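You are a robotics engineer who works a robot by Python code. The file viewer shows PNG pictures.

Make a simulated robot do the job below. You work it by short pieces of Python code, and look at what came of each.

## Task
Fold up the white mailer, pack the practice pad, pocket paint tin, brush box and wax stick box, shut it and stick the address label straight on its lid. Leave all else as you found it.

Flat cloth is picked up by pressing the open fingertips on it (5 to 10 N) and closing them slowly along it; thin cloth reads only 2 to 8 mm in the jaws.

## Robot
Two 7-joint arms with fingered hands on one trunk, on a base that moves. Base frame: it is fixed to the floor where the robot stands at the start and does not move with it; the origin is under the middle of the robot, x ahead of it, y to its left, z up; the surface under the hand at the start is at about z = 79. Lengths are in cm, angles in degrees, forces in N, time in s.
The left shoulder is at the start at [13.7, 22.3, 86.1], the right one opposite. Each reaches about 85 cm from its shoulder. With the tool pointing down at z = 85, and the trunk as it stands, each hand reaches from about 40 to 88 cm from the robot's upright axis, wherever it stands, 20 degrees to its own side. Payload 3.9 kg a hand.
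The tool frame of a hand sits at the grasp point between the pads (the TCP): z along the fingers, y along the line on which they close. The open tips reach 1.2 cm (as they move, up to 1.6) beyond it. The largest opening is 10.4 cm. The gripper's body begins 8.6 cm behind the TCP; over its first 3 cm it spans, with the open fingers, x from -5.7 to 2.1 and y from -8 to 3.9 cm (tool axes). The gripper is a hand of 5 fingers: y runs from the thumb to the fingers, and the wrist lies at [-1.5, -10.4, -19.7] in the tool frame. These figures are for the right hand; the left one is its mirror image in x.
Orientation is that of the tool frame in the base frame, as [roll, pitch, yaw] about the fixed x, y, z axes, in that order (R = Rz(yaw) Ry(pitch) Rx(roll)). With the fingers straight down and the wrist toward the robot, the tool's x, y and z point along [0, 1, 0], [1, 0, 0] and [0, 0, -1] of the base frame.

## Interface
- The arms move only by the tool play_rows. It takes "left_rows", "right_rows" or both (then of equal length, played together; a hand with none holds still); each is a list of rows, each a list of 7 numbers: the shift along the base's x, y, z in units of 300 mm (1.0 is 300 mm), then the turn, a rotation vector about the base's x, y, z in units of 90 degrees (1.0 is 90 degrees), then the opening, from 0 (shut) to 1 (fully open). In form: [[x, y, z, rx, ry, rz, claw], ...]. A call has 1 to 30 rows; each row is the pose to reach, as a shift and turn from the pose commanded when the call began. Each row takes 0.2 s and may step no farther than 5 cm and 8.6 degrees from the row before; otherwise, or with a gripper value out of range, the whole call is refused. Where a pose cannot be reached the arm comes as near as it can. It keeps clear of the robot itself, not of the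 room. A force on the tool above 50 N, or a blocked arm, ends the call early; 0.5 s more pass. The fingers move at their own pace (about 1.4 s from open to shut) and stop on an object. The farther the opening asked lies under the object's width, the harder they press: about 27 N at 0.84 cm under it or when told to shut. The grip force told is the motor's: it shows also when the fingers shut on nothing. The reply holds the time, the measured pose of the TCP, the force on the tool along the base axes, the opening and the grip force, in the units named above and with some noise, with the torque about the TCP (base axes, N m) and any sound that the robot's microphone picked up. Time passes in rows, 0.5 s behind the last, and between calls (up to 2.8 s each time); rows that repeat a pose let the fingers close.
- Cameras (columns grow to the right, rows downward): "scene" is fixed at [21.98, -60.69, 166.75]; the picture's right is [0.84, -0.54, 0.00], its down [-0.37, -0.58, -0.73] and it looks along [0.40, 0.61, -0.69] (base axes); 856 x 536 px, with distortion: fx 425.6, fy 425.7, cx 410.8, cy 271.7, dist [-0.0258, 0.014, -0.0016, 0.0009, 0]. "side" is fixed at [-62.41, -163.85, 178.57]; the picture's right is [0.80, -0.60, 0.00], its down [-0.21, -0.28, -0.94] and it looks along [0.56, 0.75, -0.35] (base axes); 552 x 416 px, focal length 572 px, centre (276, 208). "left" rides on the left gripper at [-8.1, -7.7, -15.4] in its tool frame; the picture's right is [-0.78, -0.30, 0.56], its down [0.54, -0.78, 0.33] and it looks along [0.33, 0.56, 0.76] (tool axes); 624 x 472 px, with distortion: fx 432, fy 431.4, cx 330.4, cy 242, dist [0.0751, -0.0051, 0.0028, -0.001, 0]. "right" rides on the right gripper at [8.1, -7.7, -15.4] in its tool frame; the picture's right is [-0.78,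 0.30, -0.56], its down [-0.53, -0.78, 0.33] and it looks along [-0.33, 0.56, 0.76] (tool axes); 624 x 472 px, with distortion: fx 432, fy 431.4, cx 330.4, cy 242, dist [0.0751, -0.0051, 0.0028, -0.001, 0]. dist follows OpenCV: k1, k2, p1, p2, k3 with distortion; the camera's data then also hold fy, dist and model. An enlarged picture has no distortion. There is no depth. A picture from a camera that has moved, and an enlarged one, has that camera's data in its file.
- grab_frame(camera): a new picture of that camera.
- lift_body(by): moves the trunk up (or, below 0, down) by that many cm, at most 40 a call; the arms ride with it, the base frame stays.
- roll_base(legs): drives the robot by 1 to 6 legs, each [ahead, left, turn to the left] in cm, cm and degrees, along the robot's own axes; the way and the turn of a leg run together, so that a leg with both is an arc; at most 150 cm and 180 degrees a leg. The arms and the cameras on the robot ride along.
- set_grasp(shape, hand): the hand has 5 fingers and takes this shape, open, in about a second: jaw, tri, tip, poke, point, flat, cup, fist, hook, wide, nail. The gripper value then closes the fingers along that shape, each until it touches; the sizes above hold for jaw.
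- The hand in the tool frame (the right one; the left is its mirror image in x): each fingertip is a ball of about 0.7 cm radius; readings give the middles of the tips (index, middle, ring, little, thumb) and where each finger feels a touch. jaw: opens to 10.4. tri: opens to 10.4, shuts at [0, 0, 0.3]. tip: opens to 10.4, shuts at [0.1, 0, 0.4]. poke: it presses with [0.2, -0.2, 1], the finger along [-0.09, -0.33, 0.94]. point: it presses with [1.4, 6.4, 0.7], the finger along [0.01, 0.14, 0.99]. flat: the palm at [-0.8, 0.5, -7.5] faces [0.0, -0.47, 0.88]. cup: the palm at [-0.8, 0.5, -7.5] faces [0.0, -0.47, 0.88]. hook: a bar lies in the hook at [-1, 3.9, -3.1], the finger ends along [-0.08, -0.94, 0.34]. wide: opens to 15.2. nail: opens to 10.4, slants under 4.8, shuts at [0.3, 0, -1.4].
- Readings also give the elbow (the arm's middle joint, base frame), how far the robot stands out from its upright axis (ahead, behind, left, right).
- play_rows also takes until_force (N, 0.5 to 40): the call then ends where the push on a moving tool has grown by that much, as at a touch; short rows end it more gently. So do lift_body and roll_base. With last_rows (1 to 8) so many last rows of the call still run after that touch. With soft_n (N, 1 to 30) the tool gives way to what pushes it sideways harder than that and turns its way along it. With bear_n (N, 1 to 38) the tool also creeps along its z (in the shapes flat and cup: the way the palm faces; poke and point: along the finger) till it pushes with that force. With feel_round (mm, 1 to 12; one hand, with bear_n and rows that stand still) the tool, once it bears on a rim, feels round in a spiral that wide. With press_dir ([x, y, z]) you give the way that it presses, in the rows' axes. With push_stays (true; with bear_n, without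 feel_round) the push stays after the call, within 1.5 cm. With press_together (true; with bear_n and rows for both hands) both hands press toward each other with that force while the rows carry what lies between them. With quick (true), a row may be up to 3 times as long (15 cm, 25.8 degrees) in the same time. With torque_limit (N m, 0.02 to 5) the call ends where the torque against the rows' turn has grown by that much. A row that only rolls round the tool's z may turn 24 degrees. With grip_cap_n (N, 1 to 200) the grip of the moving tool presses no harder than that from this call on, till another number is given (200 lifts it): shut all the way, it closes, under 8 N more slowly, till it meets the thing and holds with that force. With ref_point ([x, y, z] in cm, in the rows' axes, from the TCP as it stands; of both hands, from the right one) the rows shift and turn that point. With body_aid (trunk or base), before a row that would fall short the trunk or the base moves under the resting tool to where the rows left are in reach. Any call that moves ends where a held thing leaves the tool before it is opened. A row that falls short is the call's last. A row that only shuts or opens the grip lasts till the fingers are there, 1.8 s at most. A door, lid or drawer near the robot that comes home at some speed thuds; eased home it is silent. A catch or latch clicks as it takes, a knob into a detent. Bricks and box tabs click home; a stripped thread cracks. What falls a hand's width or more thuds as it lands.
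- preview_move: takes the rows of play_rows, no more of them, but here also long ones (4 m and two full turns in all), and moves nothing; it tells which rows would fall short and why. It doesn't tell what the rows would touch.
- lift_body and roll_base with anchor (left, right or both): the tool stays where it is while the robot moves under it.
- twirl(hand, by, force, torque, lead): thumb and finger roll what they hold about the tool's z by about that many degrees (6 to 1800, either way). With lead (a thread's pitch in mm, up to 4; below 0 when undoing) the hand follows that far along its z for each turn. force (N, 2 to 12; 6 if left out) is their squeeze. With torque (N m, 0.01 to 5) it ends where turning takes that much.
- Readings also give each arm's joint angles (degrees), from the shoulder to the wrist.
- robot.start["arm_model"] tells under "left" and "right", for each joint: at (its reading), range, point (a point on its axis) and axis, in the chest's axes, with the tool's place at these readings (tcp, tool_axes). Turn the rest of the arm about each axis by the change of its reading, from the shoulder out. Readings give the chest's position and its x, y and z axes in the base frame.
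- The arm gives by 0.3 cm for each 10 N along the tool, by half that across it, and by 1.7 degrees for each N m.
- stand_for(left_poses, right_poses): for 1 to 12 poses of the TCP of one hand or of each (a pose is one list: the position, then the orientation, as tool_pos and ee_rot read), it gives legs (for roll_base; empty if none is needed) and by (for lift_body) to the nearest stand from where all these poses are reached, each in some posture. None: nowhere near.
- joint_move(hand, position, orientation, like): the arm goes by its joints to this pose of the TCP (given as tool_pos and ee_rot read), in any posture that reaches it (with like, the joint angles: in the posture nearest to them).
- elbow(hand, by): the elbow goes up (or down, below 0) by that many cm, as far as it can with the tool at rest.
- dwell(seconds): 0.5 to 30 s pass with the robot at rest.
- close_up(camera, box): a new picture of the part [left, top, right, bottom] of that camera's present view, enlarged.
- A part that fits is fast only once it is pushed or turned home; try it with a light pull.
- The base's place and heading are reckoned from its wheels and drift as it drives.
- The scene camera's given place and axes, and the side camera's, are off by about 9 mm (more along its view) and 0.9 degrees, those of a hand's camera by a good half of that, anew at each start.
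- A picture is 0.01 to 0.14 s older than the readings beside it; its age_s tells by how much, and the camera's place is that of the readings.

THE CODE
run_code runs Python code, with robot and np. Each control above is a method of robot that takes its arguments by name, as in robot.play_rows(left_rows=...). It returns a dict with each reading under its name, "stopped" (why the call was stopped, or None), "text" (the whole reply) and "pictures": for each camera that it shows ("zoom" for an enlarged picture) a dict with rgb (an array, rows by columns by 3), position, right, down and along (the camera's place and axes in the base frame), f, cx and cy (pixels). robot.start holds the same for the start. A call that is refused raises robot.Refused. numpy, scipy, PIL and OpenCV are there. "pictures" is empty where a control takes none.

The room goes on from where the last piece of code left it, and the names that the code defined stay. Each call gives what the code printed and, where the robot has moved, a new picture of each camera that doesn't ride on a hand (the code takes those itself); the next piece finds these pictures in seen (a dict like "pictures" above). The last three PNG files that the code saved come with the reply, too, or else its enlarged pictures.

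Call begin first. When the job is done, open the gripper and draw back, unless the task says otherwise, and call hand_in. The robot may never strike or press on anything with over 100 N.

Request:
begin()

```text
The code runs in /workdir/runs/start0.
t: 0.0
left_tool_pos: [38.46, 28.92, 103.05]
left_ee_rot: [180.0, 0.0, 90.2]
left_force: [0.1, 0.3, -1.0]
left_torque: [0.01, 0.02, -0.03]
left_width: 10.39
left_gripper_force: 0.1
left_shape: jaw
left_fingertips: [[-0.59, 5.79, 0.27], [1.11, 5.87, 0.35], [2.78, 6.01, 0.0], [4.28, 5.71, -1.89], [0.0, -5.89, 0.25]]
left_joint angles: [41.1, 125.3, 43.8, 108.4, 125.5, -93.4, 39.8]
left_elbow: [10.06, 48.31, 106.0]
right_tool_pos: [43.15, -6.43, 106.67]
right_ee_rot: [-179.9, 0.1, 90.1]
right_force: [0.0, 0.0, -0.6]
right_torque: [0.01, 0.0, 0.0]
right_width: 10.36
right_gripper_force: 0.0
right_shape: jaw
right_fingertips: [[0.56, 5.83, 0.28], [-1.1, 5.93, 0.43], [-2.87, 5.93, 0.01], [-4.26, 5.74, -1.89], [0.02, -5.8, 0.18]]
right_joint angles: [166.9, 23.2, -68.9, 91.7, -76.1, 115.2, -106.1]
right_elbow: [32.95, -33.48, 110.14]
trunk travel left (down, up): [-2.5, 36.6]
robot x, y, heading: [0.51, -0.11, 0.2]
stands out: [50.8, 46.2, 56.4, 40.8]
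chest position: [10.3, 0.15, 87.82]
chest axes: [[0.8901, -0.0005, -0.4557], [0.0, 1.0, -0.001], [0.4557, 0.0009, 0.8901]]
at 0 s; pictures: scene, side
```

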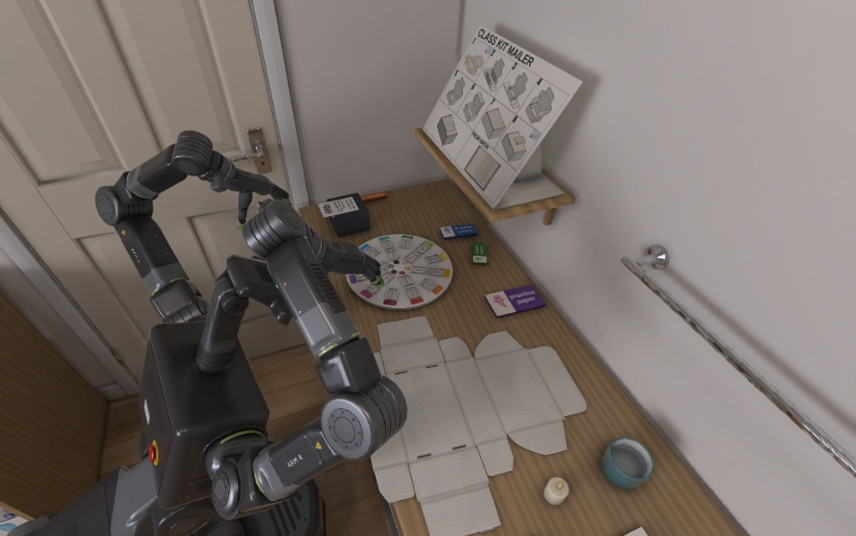

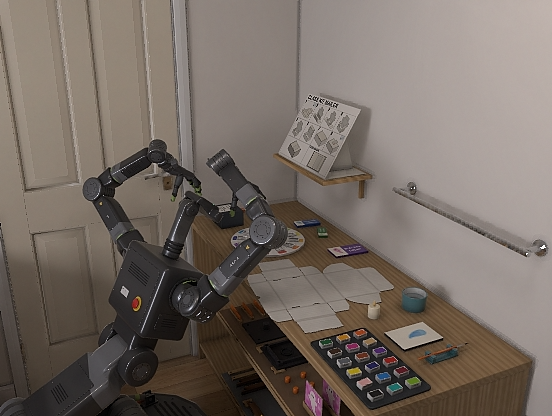

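```python
from PIL import Image
def sv(p,name):
    Image.fromarray(p['rgb']).save(name)
r=robot.close_up(camera='scene',box=[410,20,600,210]); print(r['text']); sv(r['pictures']['zoom'],'a.png')
r=robot.close_up(camera='scene',box=[300,170,580,330]); sv(r['pictures']['zoom'],'b.png')
r=robot.close_up(camera='scene',box=[340,300,660,536]); sv(r['pictures']['zoom'],'c.png')
print(robot.start.keys()); print(robot.start['arm_model'])
```

```text
2.80 times; it has an f, cx and cy of its own
dict_keys(['stopped', 'text', 't', 'left_tool_pos', 'left_ee_rot', 'left_force', 'left_torque', 'left_width', 'left_gripper_force', 'left_shape', 'left_fingertips', 'left_joint angles', 'left_elbow', 'right_tool_pos', 'right_ee_rot', 'right_force', 'right_torque', 'right_width', 'right_gripper_force', 'right_shape', 'right_fingertips', 'right_joint angles', 'right_elbow', 'trunk travel left (down, up)', 'robot x, y, heading', 'stands out', 'chest position', 'chest axes', 'pictures', 'arm_model'])
{'left': {'at': [41.12, 125.27, 43.8, 108.44, 125.5, -93.36, 39.76], 'range': [[-66.0, 170.0], [-23.0, 147.0], [-147.0, 147.0], [2.0, 144.0], [-164.0, 164.0], [-115.0, 115.0], [-172.0, 172.0]], 'point': [[3.77, 15.26, 0.01], [3.77, 22.21, 0.01], [0.02, 30.23, 4.29], [-8.38, 48.14, 16.06], [-6.27, 43.26, 24.39], [-0.46, 30.14, 39.12], [4.49, 30.15, 36.73]], 'axis': [[0.0005, -1.0, -0.0009], [0.7518, -0.0003, 0.6594], [0.3812, -0.8158, -0.4349], [0.9087, 0.4172, 0.0137], [-0.2821, 0.638, -0.7165], [-0.2772, -0.7692, -0.5758], [-0.9003, -0.0013, 0.4352]], 'slides': [False, False, False, False, False, False, False], 'tcp': [17.84, 28.67, 26.35], 'tool_axes': [[-0.0015, 1.0, -0.0001], [0.8894, 0.0013, 0.4571], [0.4571, 0.0006, -0.8894]]}, 'right': {'at': [166.92, 23.25, -68.89, 91.75, -76.07, 115.25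, -106.13], 'range': [[-66.0, 170.0], [-23.0, 147.0], [-147.0, 147.0], [2.0, 144.0], [-164.0, 164.0], [-115.0, 115.0], [-172.0, 172.0]], 'point': [[3.78, -15.44, -0.02], [3.79, -22.4, -0.03], [5.81, -26.28, 8.77], [10.0, -33.64, 30.17], [7.74, -25.97, 35.99], [2.08, -8.12, 44.48], [7.03, -8.11, 42.08]], 'axis': [[0.0005, -1.0, -0.0009], [0.9746, 0.0007, -0.2241], [0.2061, -0.3954, 0.8951], [-0.9409, -0.3314, 0.0702], [-0.275, 0.8683, 0.4129], [-0.4184, 0.2785, -0.8645], [0.9002, 0.0009, -0.4354]], 'slides': [False, False, False, False, False, False, False], 'tcp': [20.38, -6.59, 31.7], 'tool_axes': [[-0.0005, 1.0, 0.0011], [0.8895, 0.0, 0.4569], [0.4569, 0.0012, -0.8895]]}}
at 0 s; pictures: a.png, b.png, c.png
```

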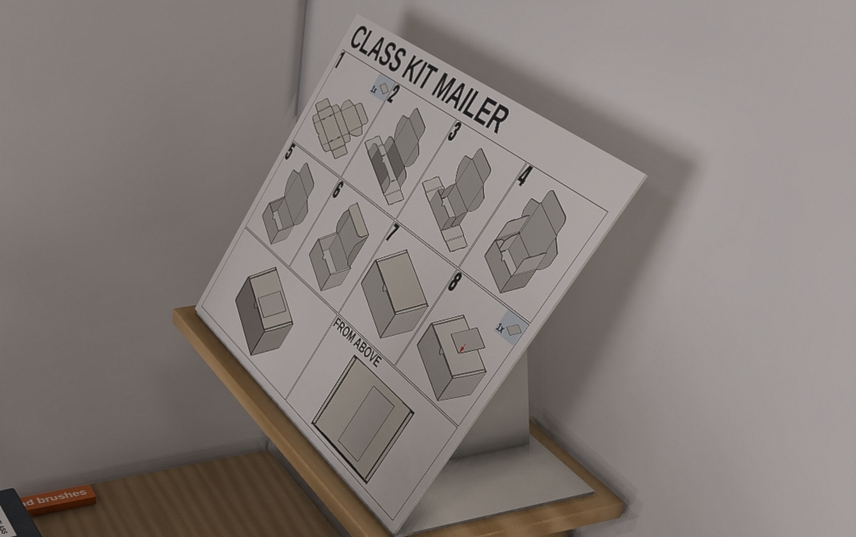

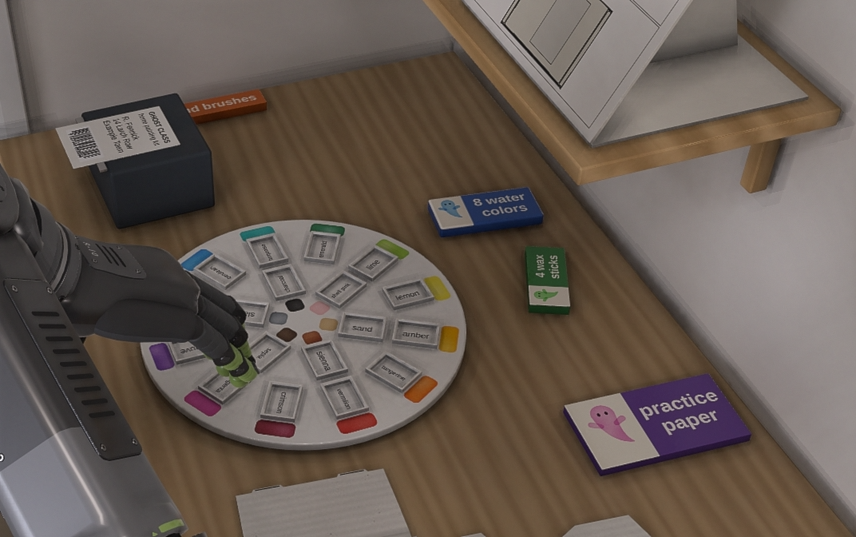

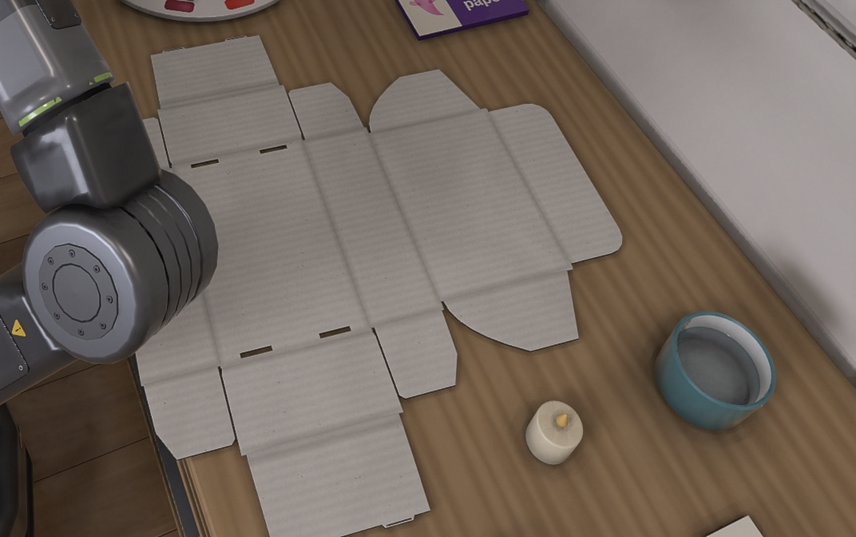

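```python
r=robot.close_up(camera='scene',box=[450,40,545,105]); sv(r['pictures']['zoom'],'a.png')
r=robot.close_up(camera='scene',box=[480,65,575,130]); sv(r['pictures']['zoom'],'b.png')
r=robot.close_up(camera='scene',box=[430,70,530,145]); sv(r['pictures']['zoom'],'c.png')
```

```text
at 0 s; pictures: a.png, b.png, c.png
```

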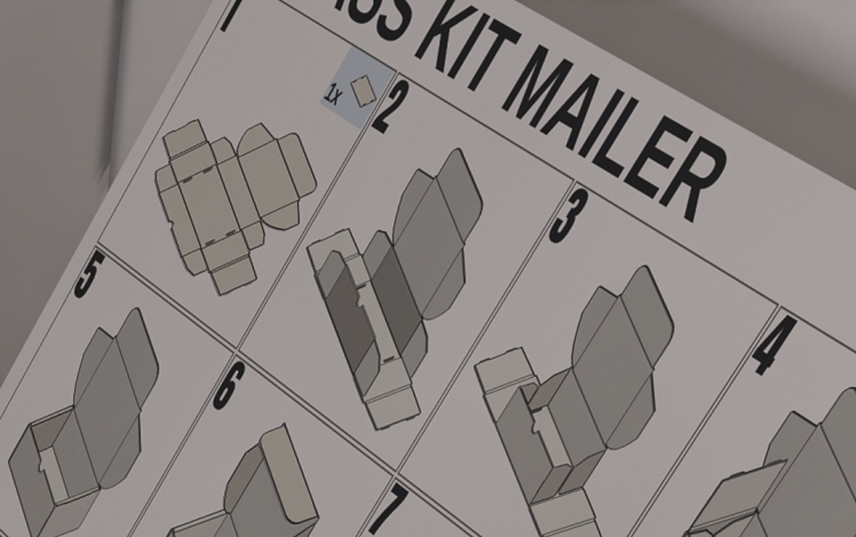

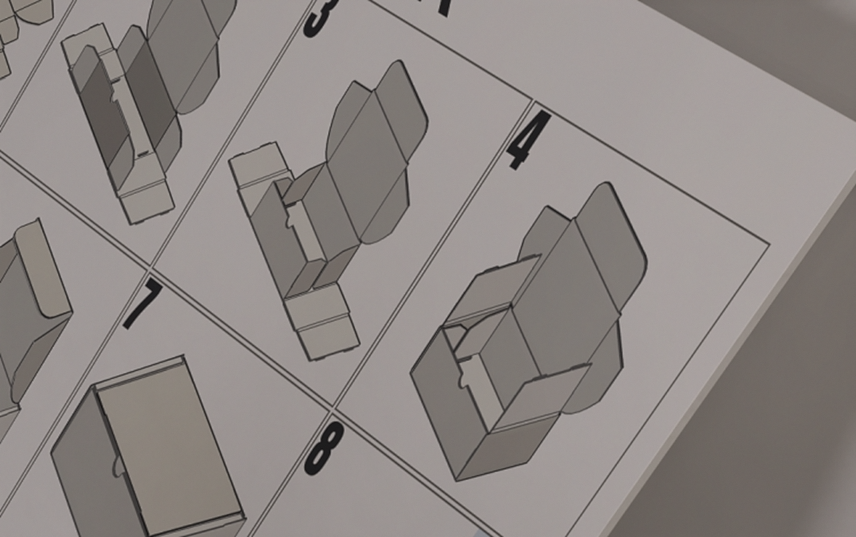

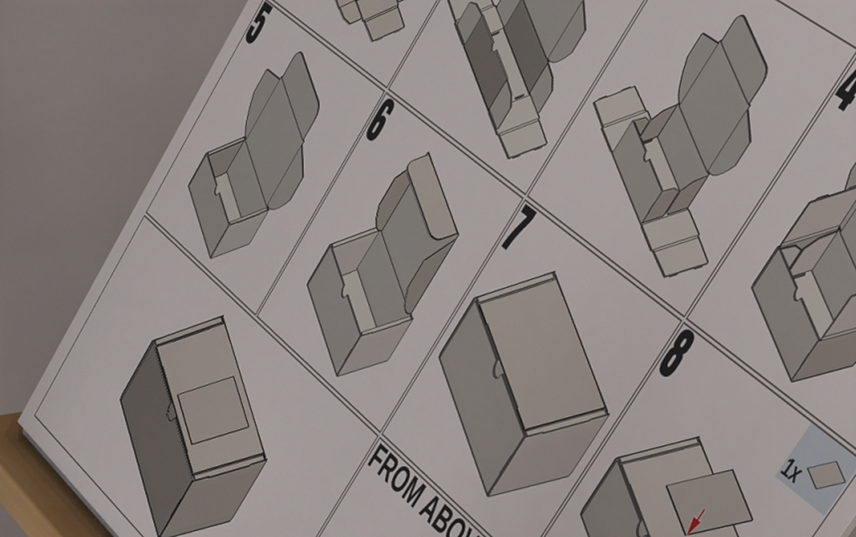

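```python
for c in ['left','right']:
    r=robot.grab_frame(camera=c); p=r['pictures'][c]; sv(p,c+'.png'); print({k:v for k,v in p.items() if k!='rgb'})
r=robot.close_up(camera='side',box=[190,180,500,416]); sv(r['pictures']['zoom'],'c.png')
```

```text
{'position': array([ 30.89,  20.73, 118.49]), 'right': array([-0.2942, -0.7786, -0.5543]), 'down': array([-0.7789,  0.5314, -0.333 ]), 'along': array([ 0.5538,  0.3338, -0.7628]), 'f': 432.0, 'cx': 330.4, 'cy': 242.0, 'fy': 431.4, 'dist': array([ 0.0751, -0.0051,  0.0028, -0.001 ,  0.    ]), 'model': 'radial', 'age_s': 0.036}
{'position': array([ 35.48,   1.82, 121.93]), 'right': array([ 0.2968, -0.7764,  0.556 ]), 'down': array([-0.7779, -0.5343, -0.3308]), 'along': array([ 0.554 , -0.3343, -0.7625]), 'f': 432.0, 'cx': 330.4, 'cy': 242.0, 'fy': 431.4, 'dist': array([ 0.0751, -0.0051,  0.0028, -0.001 ,  0.    ]), 'model': 'radial', 'age_s': 0.041}
at 0 s; pictures: left.png, right.png, c.png
```

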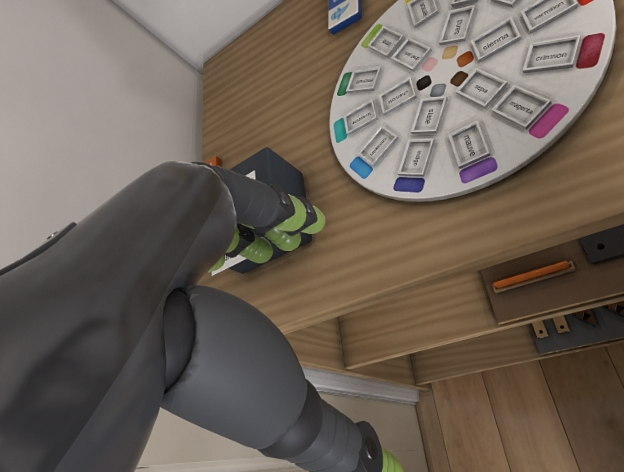

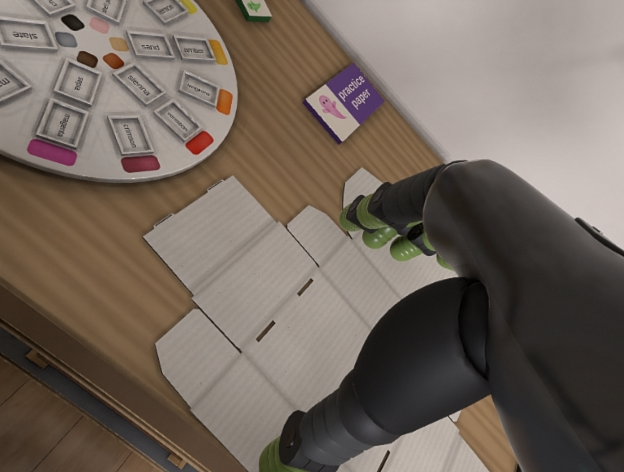

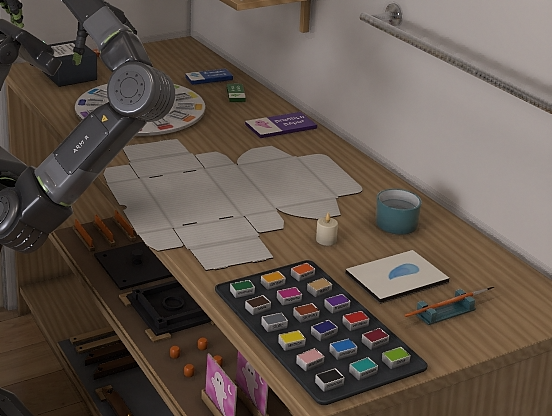

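```python
import cv2, numpy as np
from scipy.spatial.transform import Rotation as Rot
np.set_printoptions(precision=2,suppress=True)
def camK(p):
    K=np.array([[p['f'],0,p['cx']],[0,p.get('fy',p['f']),p['cy']],[0,0,1.]])
    d=np.array(p['dist'],float) if 'dist' in p and p['dist'] is not None else np.zeros(5)
    R=np.array([p['right'],p['down'],p['along']],float)
    return K,d,R,np.array(p['position'],float)
def proj(p,P):
    K,d,R,t=camK(p); P=np.atleast_2d(np.array(P,float))
    c=(P-t)@R.T
    x=c[:,0]/c[:,2]; y=c[:,1]/c[:,2]; r2=x*x+y*y
    k=1+d[0]*r2+d[1]*r2*r2+d[4]*r2**3
    xd=x*k+2*d[2]*x*y+d[3]*(r2+2*x*x); yd=y*k+d[2]*(r2+2*y*y)+2*d[3]*x*y
    uv=np.stack([K[0,0]*xd+K[0,2],K[1,1]*yd+K[1,2]],1)
    uv[(c[:,2]<=0)|(r2>3)]=-1e4
    return uv
def ray(p,uv):
    K,d,R,t=camK(p)
    n=cv2.undistortPoints(np.array(uv,float).reshape(-1,1,2),K,d).reshape(-1,2)
    v=np.c_[n,np.ones(len(n))]@R
    return t,v/np.linalg.norm(v,axis=1,keepdims=True)
def bp(p,uv,z):
    t,v=ray(p,uv); s=(z-t[2])/v[:,2]
    return np.squeeze(t+v*s[:,None])
def tri(lst):
    A=np.zeros((3,3));b=np.zeros(3);L=[]
    for p,uv in lst:
        t,v=ray(p,uv);v=v[0];M=np.eye(3)-np.outer(v,v);A+=M;b+=M@t;L.append((M,t))
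    X=np.linalg.solve(A,b)
    return X,[round(float(np.linalg.norm(M@(X-t))),2) for M,t in L]
def topview(p,x0,x1,y0,y1,z,s=12,name=None,grid=5):
    # picture: up = +x, left = +y
    H=int((x1-x0)*s);W=int((y1-y0)*s)
    X=x1-(np.arange(H)+.5)/s; Y=y1-(np.arange(W)+.5)/s
    XX,YY=np.meshgrid(X,Y,indexing='ij')
    uv=proj(p,np.c_[XX.ravel(),YY.ravel(),np.full(XX.size,z)]).astype(np.float32)
    im=cv2.remap(p['rgb'],uv[:,0].reshape(H,W),uv[:,1].reshape(H,W),cv2.INTER_CUBIC)
    if grid:
        ov=im.copy()
        for x in range(int(np.ceil(x0/grid)*grid),int(x1)+1,grid):
            r_=int((x1-x)*s); cv2.line(ov,(0,r_),(W,r_),(0,255,255),1); cv2.putText(im,str(x),(2,r_-2),0,.4,(255,255,0),1);cv2.putText(ov,str(x),(2,r_-2),0,.4,(255,255,0),1)
        for y in range(int(np.ceil(y0/grid)*grid),int(y1)+1,grid):
            c_=int((y1-y)*s); cv2.line(ov,(c_,0),(c_,H),(0,255,255),1); cv2.putText(im,str(y),(c_+2,12),0,.4,(255,255,0),1);cv2.putText(ov,str(y),(c_+2,12),0,.4,(255,255,0),1)
        im=cv2.addWeighted(im,.75,ov,.25,0)
    if name: Image.fromarray(im).save(name)
    return im
def G(c): return robot.grab_frame(camera=c)['pictures'][c]
def Z(c,box): return robot.close_up(camera=c,box=box)['pictures']['zoom']
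ps=G('scene'); pr=G('right'); pl=G('left')
topview(ps,30,100,-65,65,79,s=9,name='a.png')
topview(pr,30,100,-50,30,79,s=11,name='b.png')
topview(pl,30,100,-10,70,79,s=11,name='c.png')
```

```text
at 0 s; pictures: a.png, b.png, c.png
```

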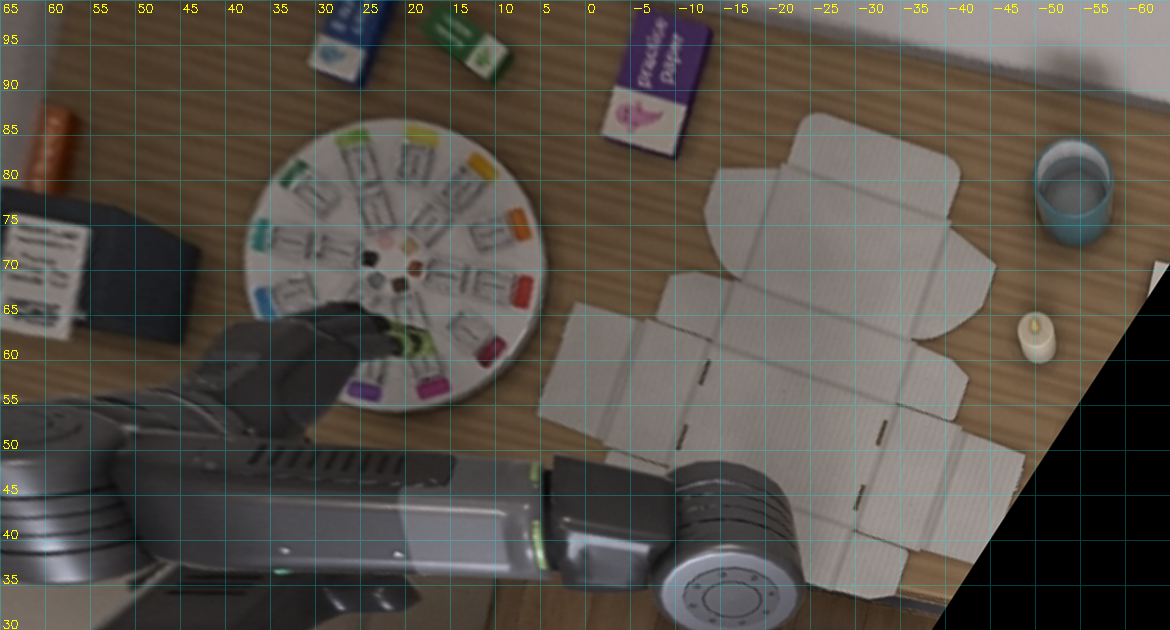

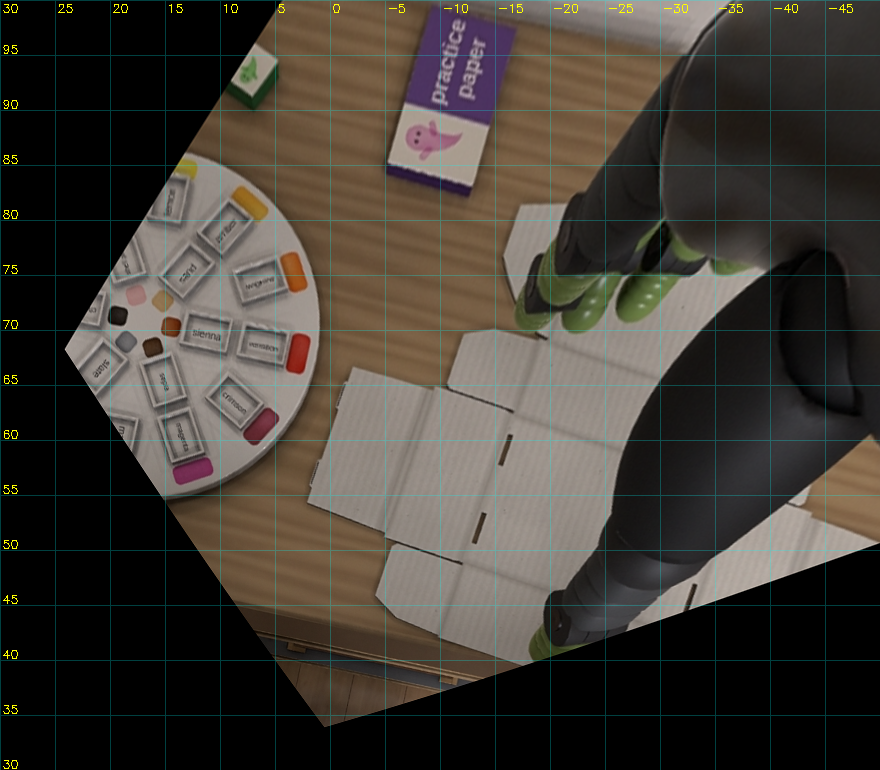

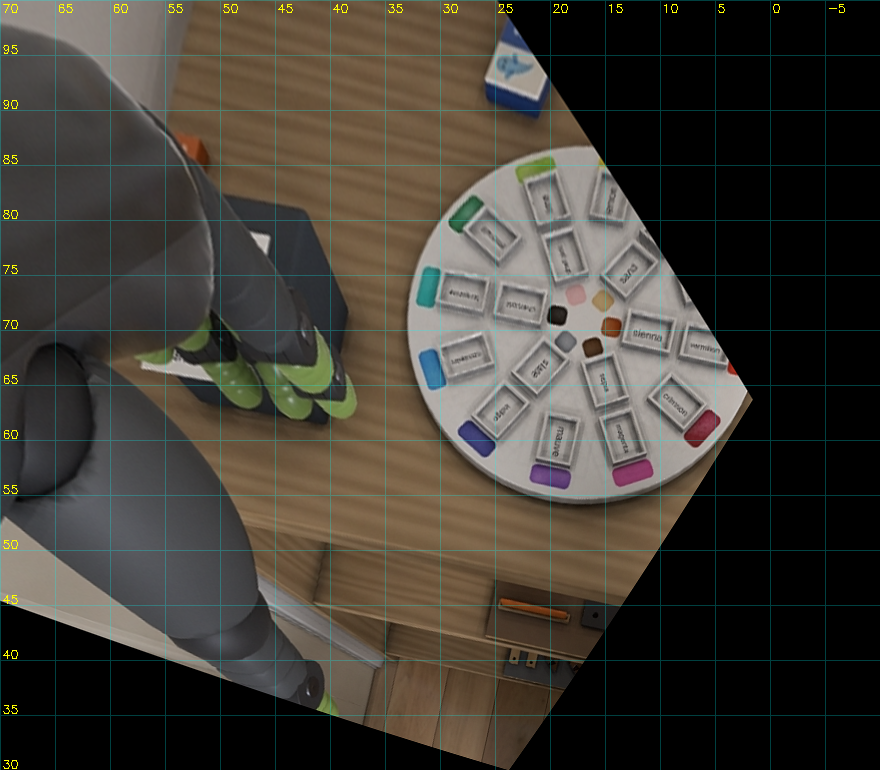

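```python
sv(Z('side',[0,200,290,416]),'a.png')
sv(Z('scene',[100,300,480,536]),'b.png')
print([m for m in dir(robot) if not m.startswith('_')])
```

```text
['Refused', 'start']
at 0 s; pictures: a.png, b.png
```

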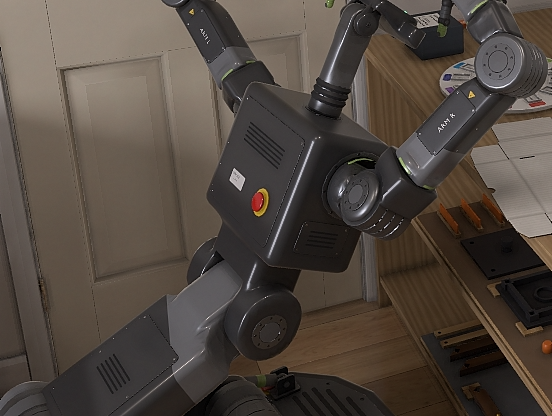

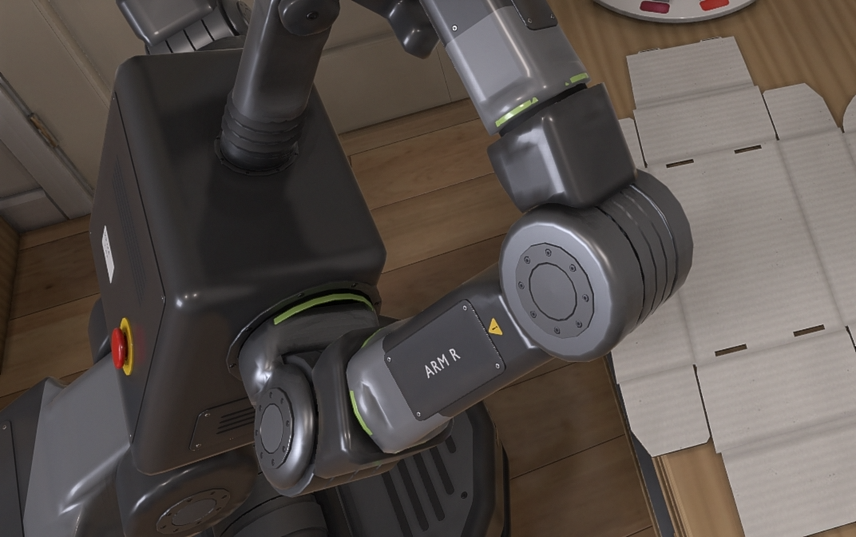

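```python
S=robot.start
def upd(r,quiet=False):
    global S
    S=r
    return r
r=upd(robot.lift_body(by=25)); print(r['text'])
```

```text
t: 3.7
left_tool_pos: [38.43, 28.97, 127.96]
left_ee_rot: [179.8, 0.1, 90.1]
left_force: [0.6, 0.1, 0.0]
left_torque: [-0.03, -0.04, 0.0]
left_width: 10.39
left_gripper_force: 0.0
left_shape: jaw
left_fingertips: [[-0.59, 5.79, 0.27], [1.11, 5.87, 0.35], [2.78, 6.01, 0.0], [4.28, 5.71, -1.89], [0.0, -5.89, 0.25]]
left_joint angles: [5.2, 132.9, 33.0, 104.9, 121.5, -73.0, 34.8]
left_elbow: [3.04, 45.58, 138.92]
right_tool_pos: [43.17, -6.32, 131.56]
right_ee_rot: [-179.9, -0.2, 90.0]
right_force: [0.3, 0.6, 0.0]
right_torque: [-0.01, 0.0, 0.01]
right_width: 10.36
right_gripper_force: 0.1
right_shape: jaw
right_fingertips: [[0.56, 5.83, 0.28], [-1.1, 5.93, 0.43], [-2.87, 5.93, 0.01], [-4.26, 5.74, -1.89], [0.02, -5.8, 0.18]]
right_joint angles: [130.1, 22.1, -71.4, 85.9, -91.0, 108.5, -116.2]
right_elbow: [26.74, -32.77, 135.14]
trunk travel left (down, up): [-27.5, 11.6]
robot x, y, heading: [0.51, -0.11, 0.2]
stands out: [50.8, 38.2, 53.8, 40.2]
chest position: [-1.43, -0.0, 115.9]
chest axes: [[0.9986, -0.0001, -0.0521], [0.0, 1.0, -0.0011], [0.0521, 0.0011, 0.9986]]
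at 4 s; pictures: scene, side
```

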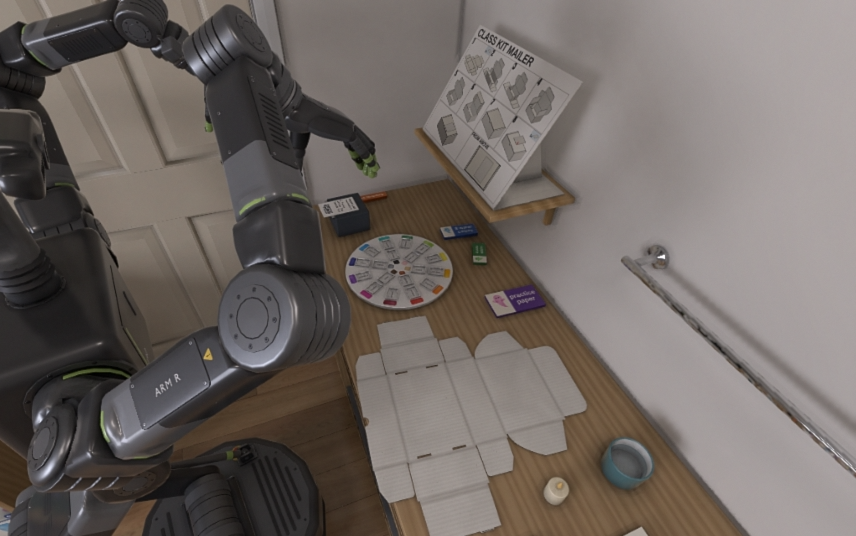

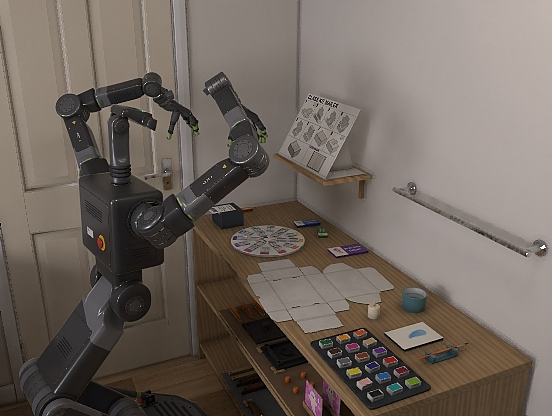

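```python
ref={}
ref['scene']=G('scene'); ref['side']=G('side')
ref['blank']=Z('scene',[330,305,640,536])
ref['blankA']=Z('scene',[345,310,505,410]); ref['blankB']=Z('scene',[350,430,520,536]); ref['blankC']=Z('scene',[430,320,620,470])
ref['items']=Z('scene',[300,170,580,330])
ref['sidez']=Z('side',[190,180,500,416])
sv(ref['blankA'],'a.png'); sv(ref['blankB'],'b.png')
topview(ref['blank'],30,92,-54,10,79,s=17,name='c.png')
```

```text
at 4 s; pictures: a.png, b.png, c.png
```

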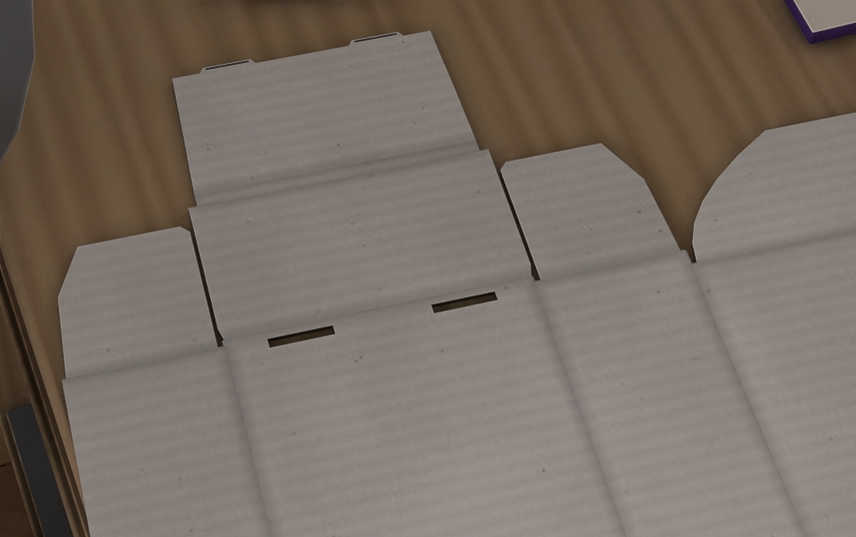

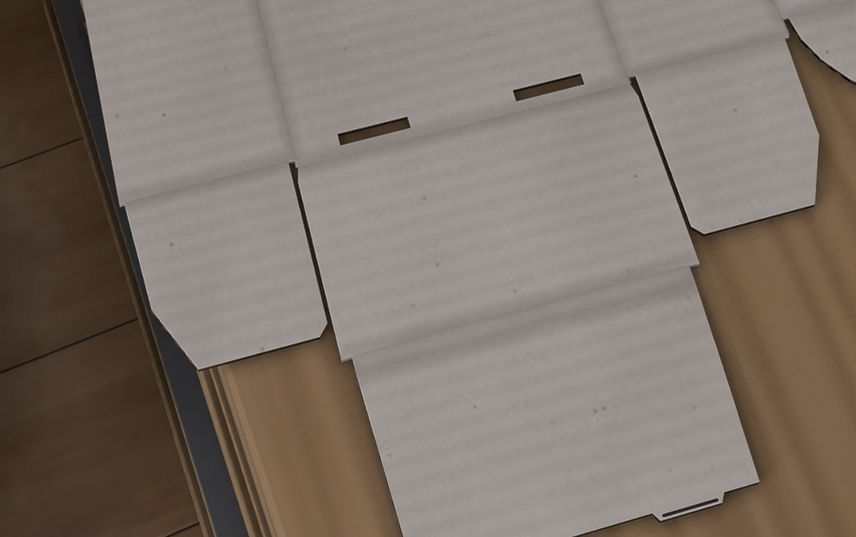

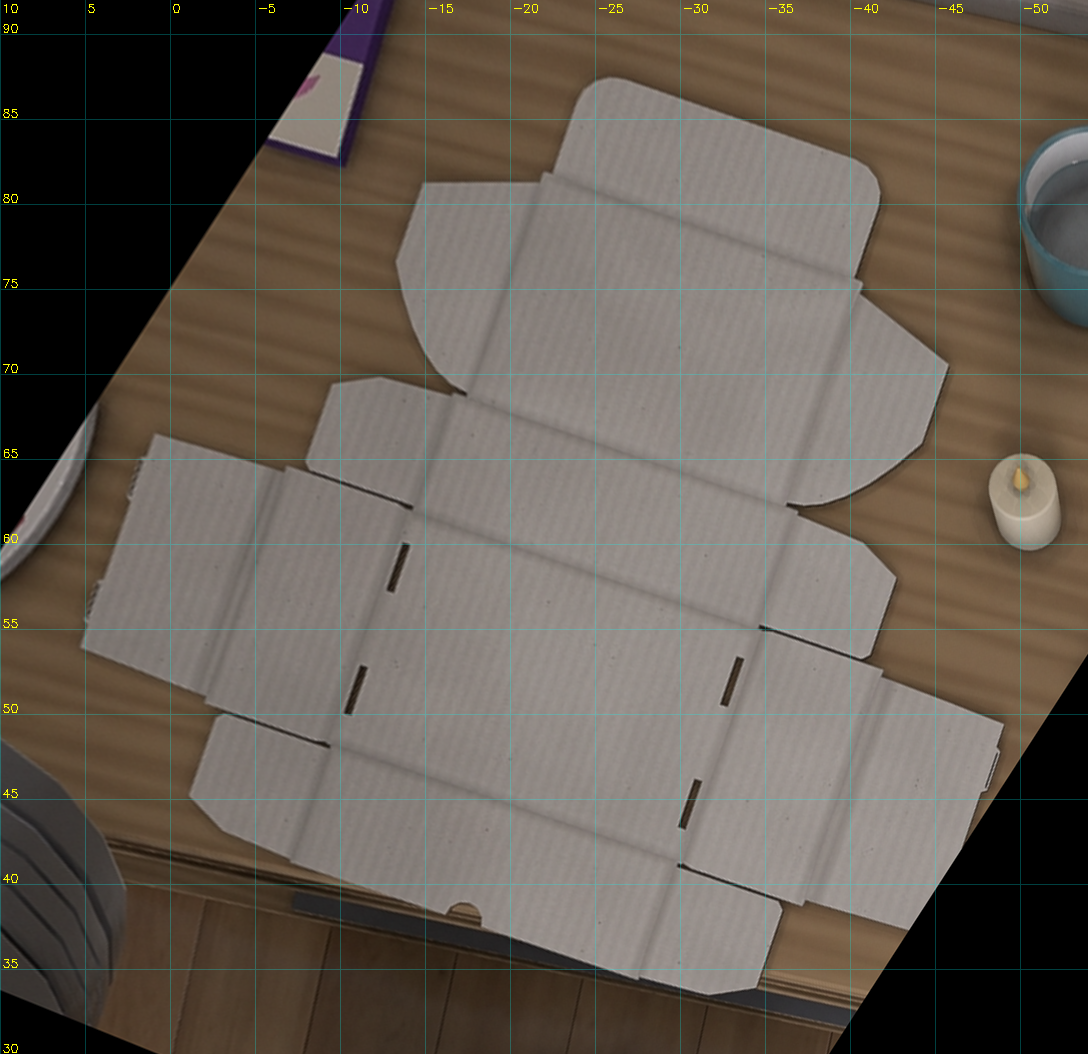

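```python
sv(Z('side',[240,250,340,340]),'a.png')
sv(Z('side',[310,250,410,325]),'b.png')
topview(ref['scene'],-30,60,-50,50,25,s=9,name='c.png',grid=10)
```

```text
at 4 s; pictures: a.png, b.png, c.png
```

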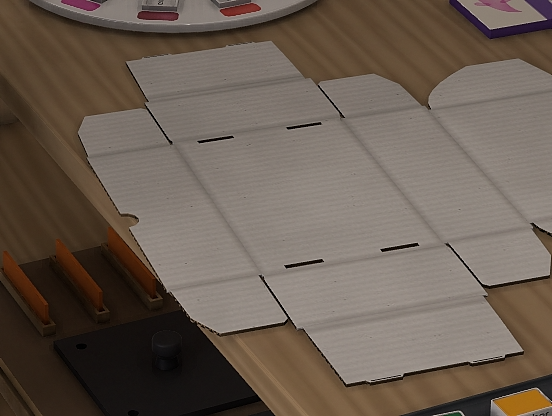

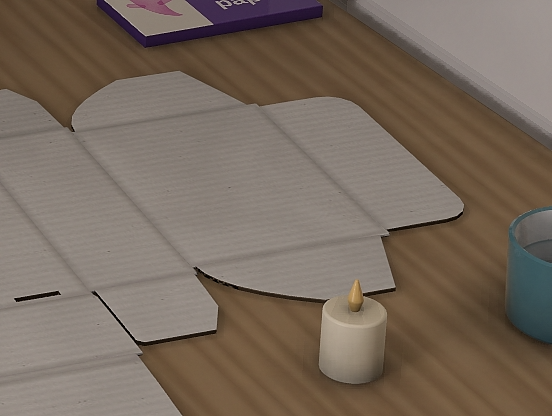

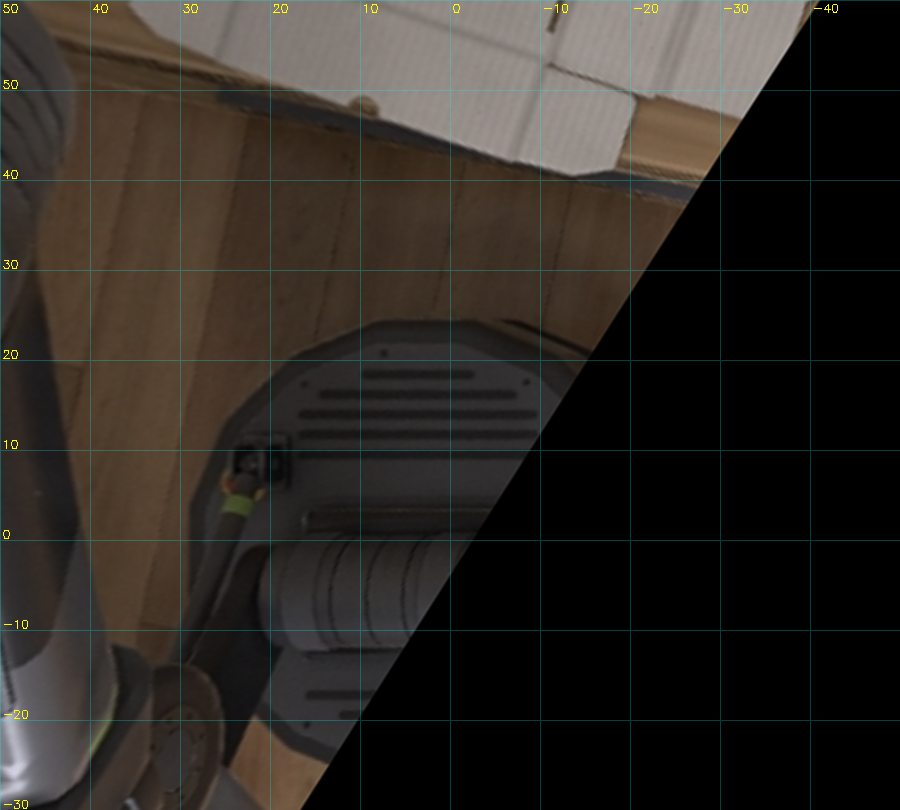

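```python
def eul(R): return Rot.from_matrix(R).as_euler('xyz',degrees=True)
def Rm(e): return Rot.from_euler('xyz',e,degrees=True).as_matrix()
def rot(ax,deg):
    ax=np.array(ax,float); return Rot.from_rotvec(ax/np.linalg.norm(ax)*np.radians(deg)).as_matrix()
def pose(h): return np.array(S[h+'_tool_pos'],float),Rm(S[h+'_ee_rot'])
AM=robot.start['arm_model']
def chest(s=None):
    s=s or S
    return np.array(s['chest position'],float),np.array(s['chest axes'],float).T
def fk(h,q,ch=None,full=False):
    m=AM[h]; R=np.eye(3); t=np.zeros(3); pts=[]; axs=[]
    for i in range(7):
        a=np.array(m['axis'][i]); p=np.array(m['point'][i])
        pts.append(R@p+t); axs.append(R@a)
        Ri=rot(a,q[i]-m['at'][i]); t=t+R@(p-Ri@p); R=R@Ri
    P=R@np.array(m['tcp'])+t; Rt=R@np.array(m['tool_axes']).T
    cp,cR=ch if ch is not None else chest()
    if full: return cR@P+cp,cR@Rt,np.array(pts)@cR.T+cp,np.array(axs)@cR.T
    return cR@P+cp,cR@Rt
for h in ['left','right']:
    P,R,pts,ax=fk(h,S[h+'_joint angles'],full=True); print(P,eul(R),S[h+'_tool_pos']); print(pts)
    print('wrist in tool',(pts[5]-P)@R,(pts[6]-P)@R)
for sh in ['poke','point','flat','hook','tip','nail','tri','fist','cup']:
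    r=upd(robot.set_grasp(shape=sh,hand='right')); print(sh,r['right_fingertips'],r['right_width'])
    ref['sh_'+sh]=Z('scene',[280,80,420,200]); ref['shs_'+sh]=Z('side',[215,90,295,160])
def montage(ims,name,cols=3,w=420):
    out=[]
    ims=[cv2.resize(i,(w,int(i.shape[0]*w/i.shape[1])),interpolation=cv2.INTER_AREA) for i in ims]
    hh=max(i.shape[0] for i in ims); rows=(len(ims)+cols-1)//cols
    M=np.zeros((rows*hh,cols*w,3),np.uint8)
    for k,i in enumerate(ims): M[(k//cols)*hh:(k//cols)*hh+i.shape[0],(k%cols)*w:(k%cols+1)*w]=i
    Image.fromarray(M).save(name)
shs=['poke','point','flat','hook','tip','nail','tri','fist','cup']
montage([ref['sh_'+s]['rgb'] for s in shs],'a.png'); montage([ref['shs_'+s]['rgb'] for s in shs],'b.png')
```

```text
[ 38.2   28.68 128.07] [179.68  -0.01  89.96] [38.43, 28.97, 127.96]
[[  2.34  15.26 115.7 ]
 [  2.33  22.21 115.69]
 [  2.05  29.41 122.38]
 [  3.05  45.47 138.84]
 [ 11.17  41.41 142.73]
 [ 27.65  30.18 147.73]
 [ 30.99  30.18 143.36]]
wrist in tool [  1.5  -10.44 -19.72] [  1.5   -7.13 -15.33]
[ 42.9   -6.56 131.7 ] [-179.95   -0.22   90.06] [43.17, -6.32, 131.56]
[[  2.34 -15.44 115.7 ]
 [  2.35 -22.4  115.69]
 [  9.6  -26.09 121.21]
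 [ 26.69 -32.95 135.  ]
 [ 29.55 -25.61 140.98]
 [ 32.48  -8.15 151.44]
 [ 35.78  -8.12 147.04]]
wrist in tool [ -1.51 -10.44 -19.73] [ -1.5   -7.13 -15.33]
poke [[0.19, 0.74, 0.52], [-0.9, -0.38, -4.1], [-2.47, -0.71, -5.07], [-3.86, -0.95, -5.65], [1.0, -0.06, -3.88]] 0.01
point [[1.45, 6.7, -0.26], [-1.04, -0.69, -5.45], [-2.5, -1.02, -5.87], [-3.86, -1.14, -6.04], [1.9, 3.34, -2.84]] 0.01
flat [[1.07, 9.23, -2.0], [-1.16, 10.14, -1.56], [-3.17, 9.1, -1.83], [-5.35, 6.81, -2.96], [4.16, 5.62, -4.82]] 9.6
hook [[0.78, 3.33, -1.62], [-0.98, 3.89, -0.86], [-2.89, 3.52, -1.45], [-4.84, 2.73, -2.82], [4.91, 4.86, -4.26]] 3.99
tip [[0.0, 5.84, 0.1], [-0.89, -0.23, -4.52], [-2.55, -0.72, -5.11], [-3.69, -0.7, -5.67], [0.82, -5.34, 0.3]] 9.98
nail [[0.16, 5.86, 0.24], [-0.96, -0.48, -4.74], [-2.55, -0.7, -5.47], [-3.64, -0.82, -6.21], [0.16, -5.98, 0.07]] 9.75
tri [[0.75, 5.41, 0.43], [-0.91, 5.18, 0.4], [-2.55, -0.7, -5.47], [-3.64, -0.82, -6.21], [0.16, -5.98, 0.07]] 9.32
fist [[0.43, -0.58, -5.39], [-1.02, -0.82, -5.18], [-2.46, -1.04, -5.95], [-3.61, -1.06, -6.22], [2.05, 2.16, -1.96]] 0.0
cup [[1.91, 9.72, -2.56], [-0.96, 10.69, -2.02], [-3.72, 9.34, -1.87], [-6.19, 6.78, -2.99], [5.33, 3.88, -3.37]] 5.14
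at 15 s; pictures: scene, side, a.png, b.png
```

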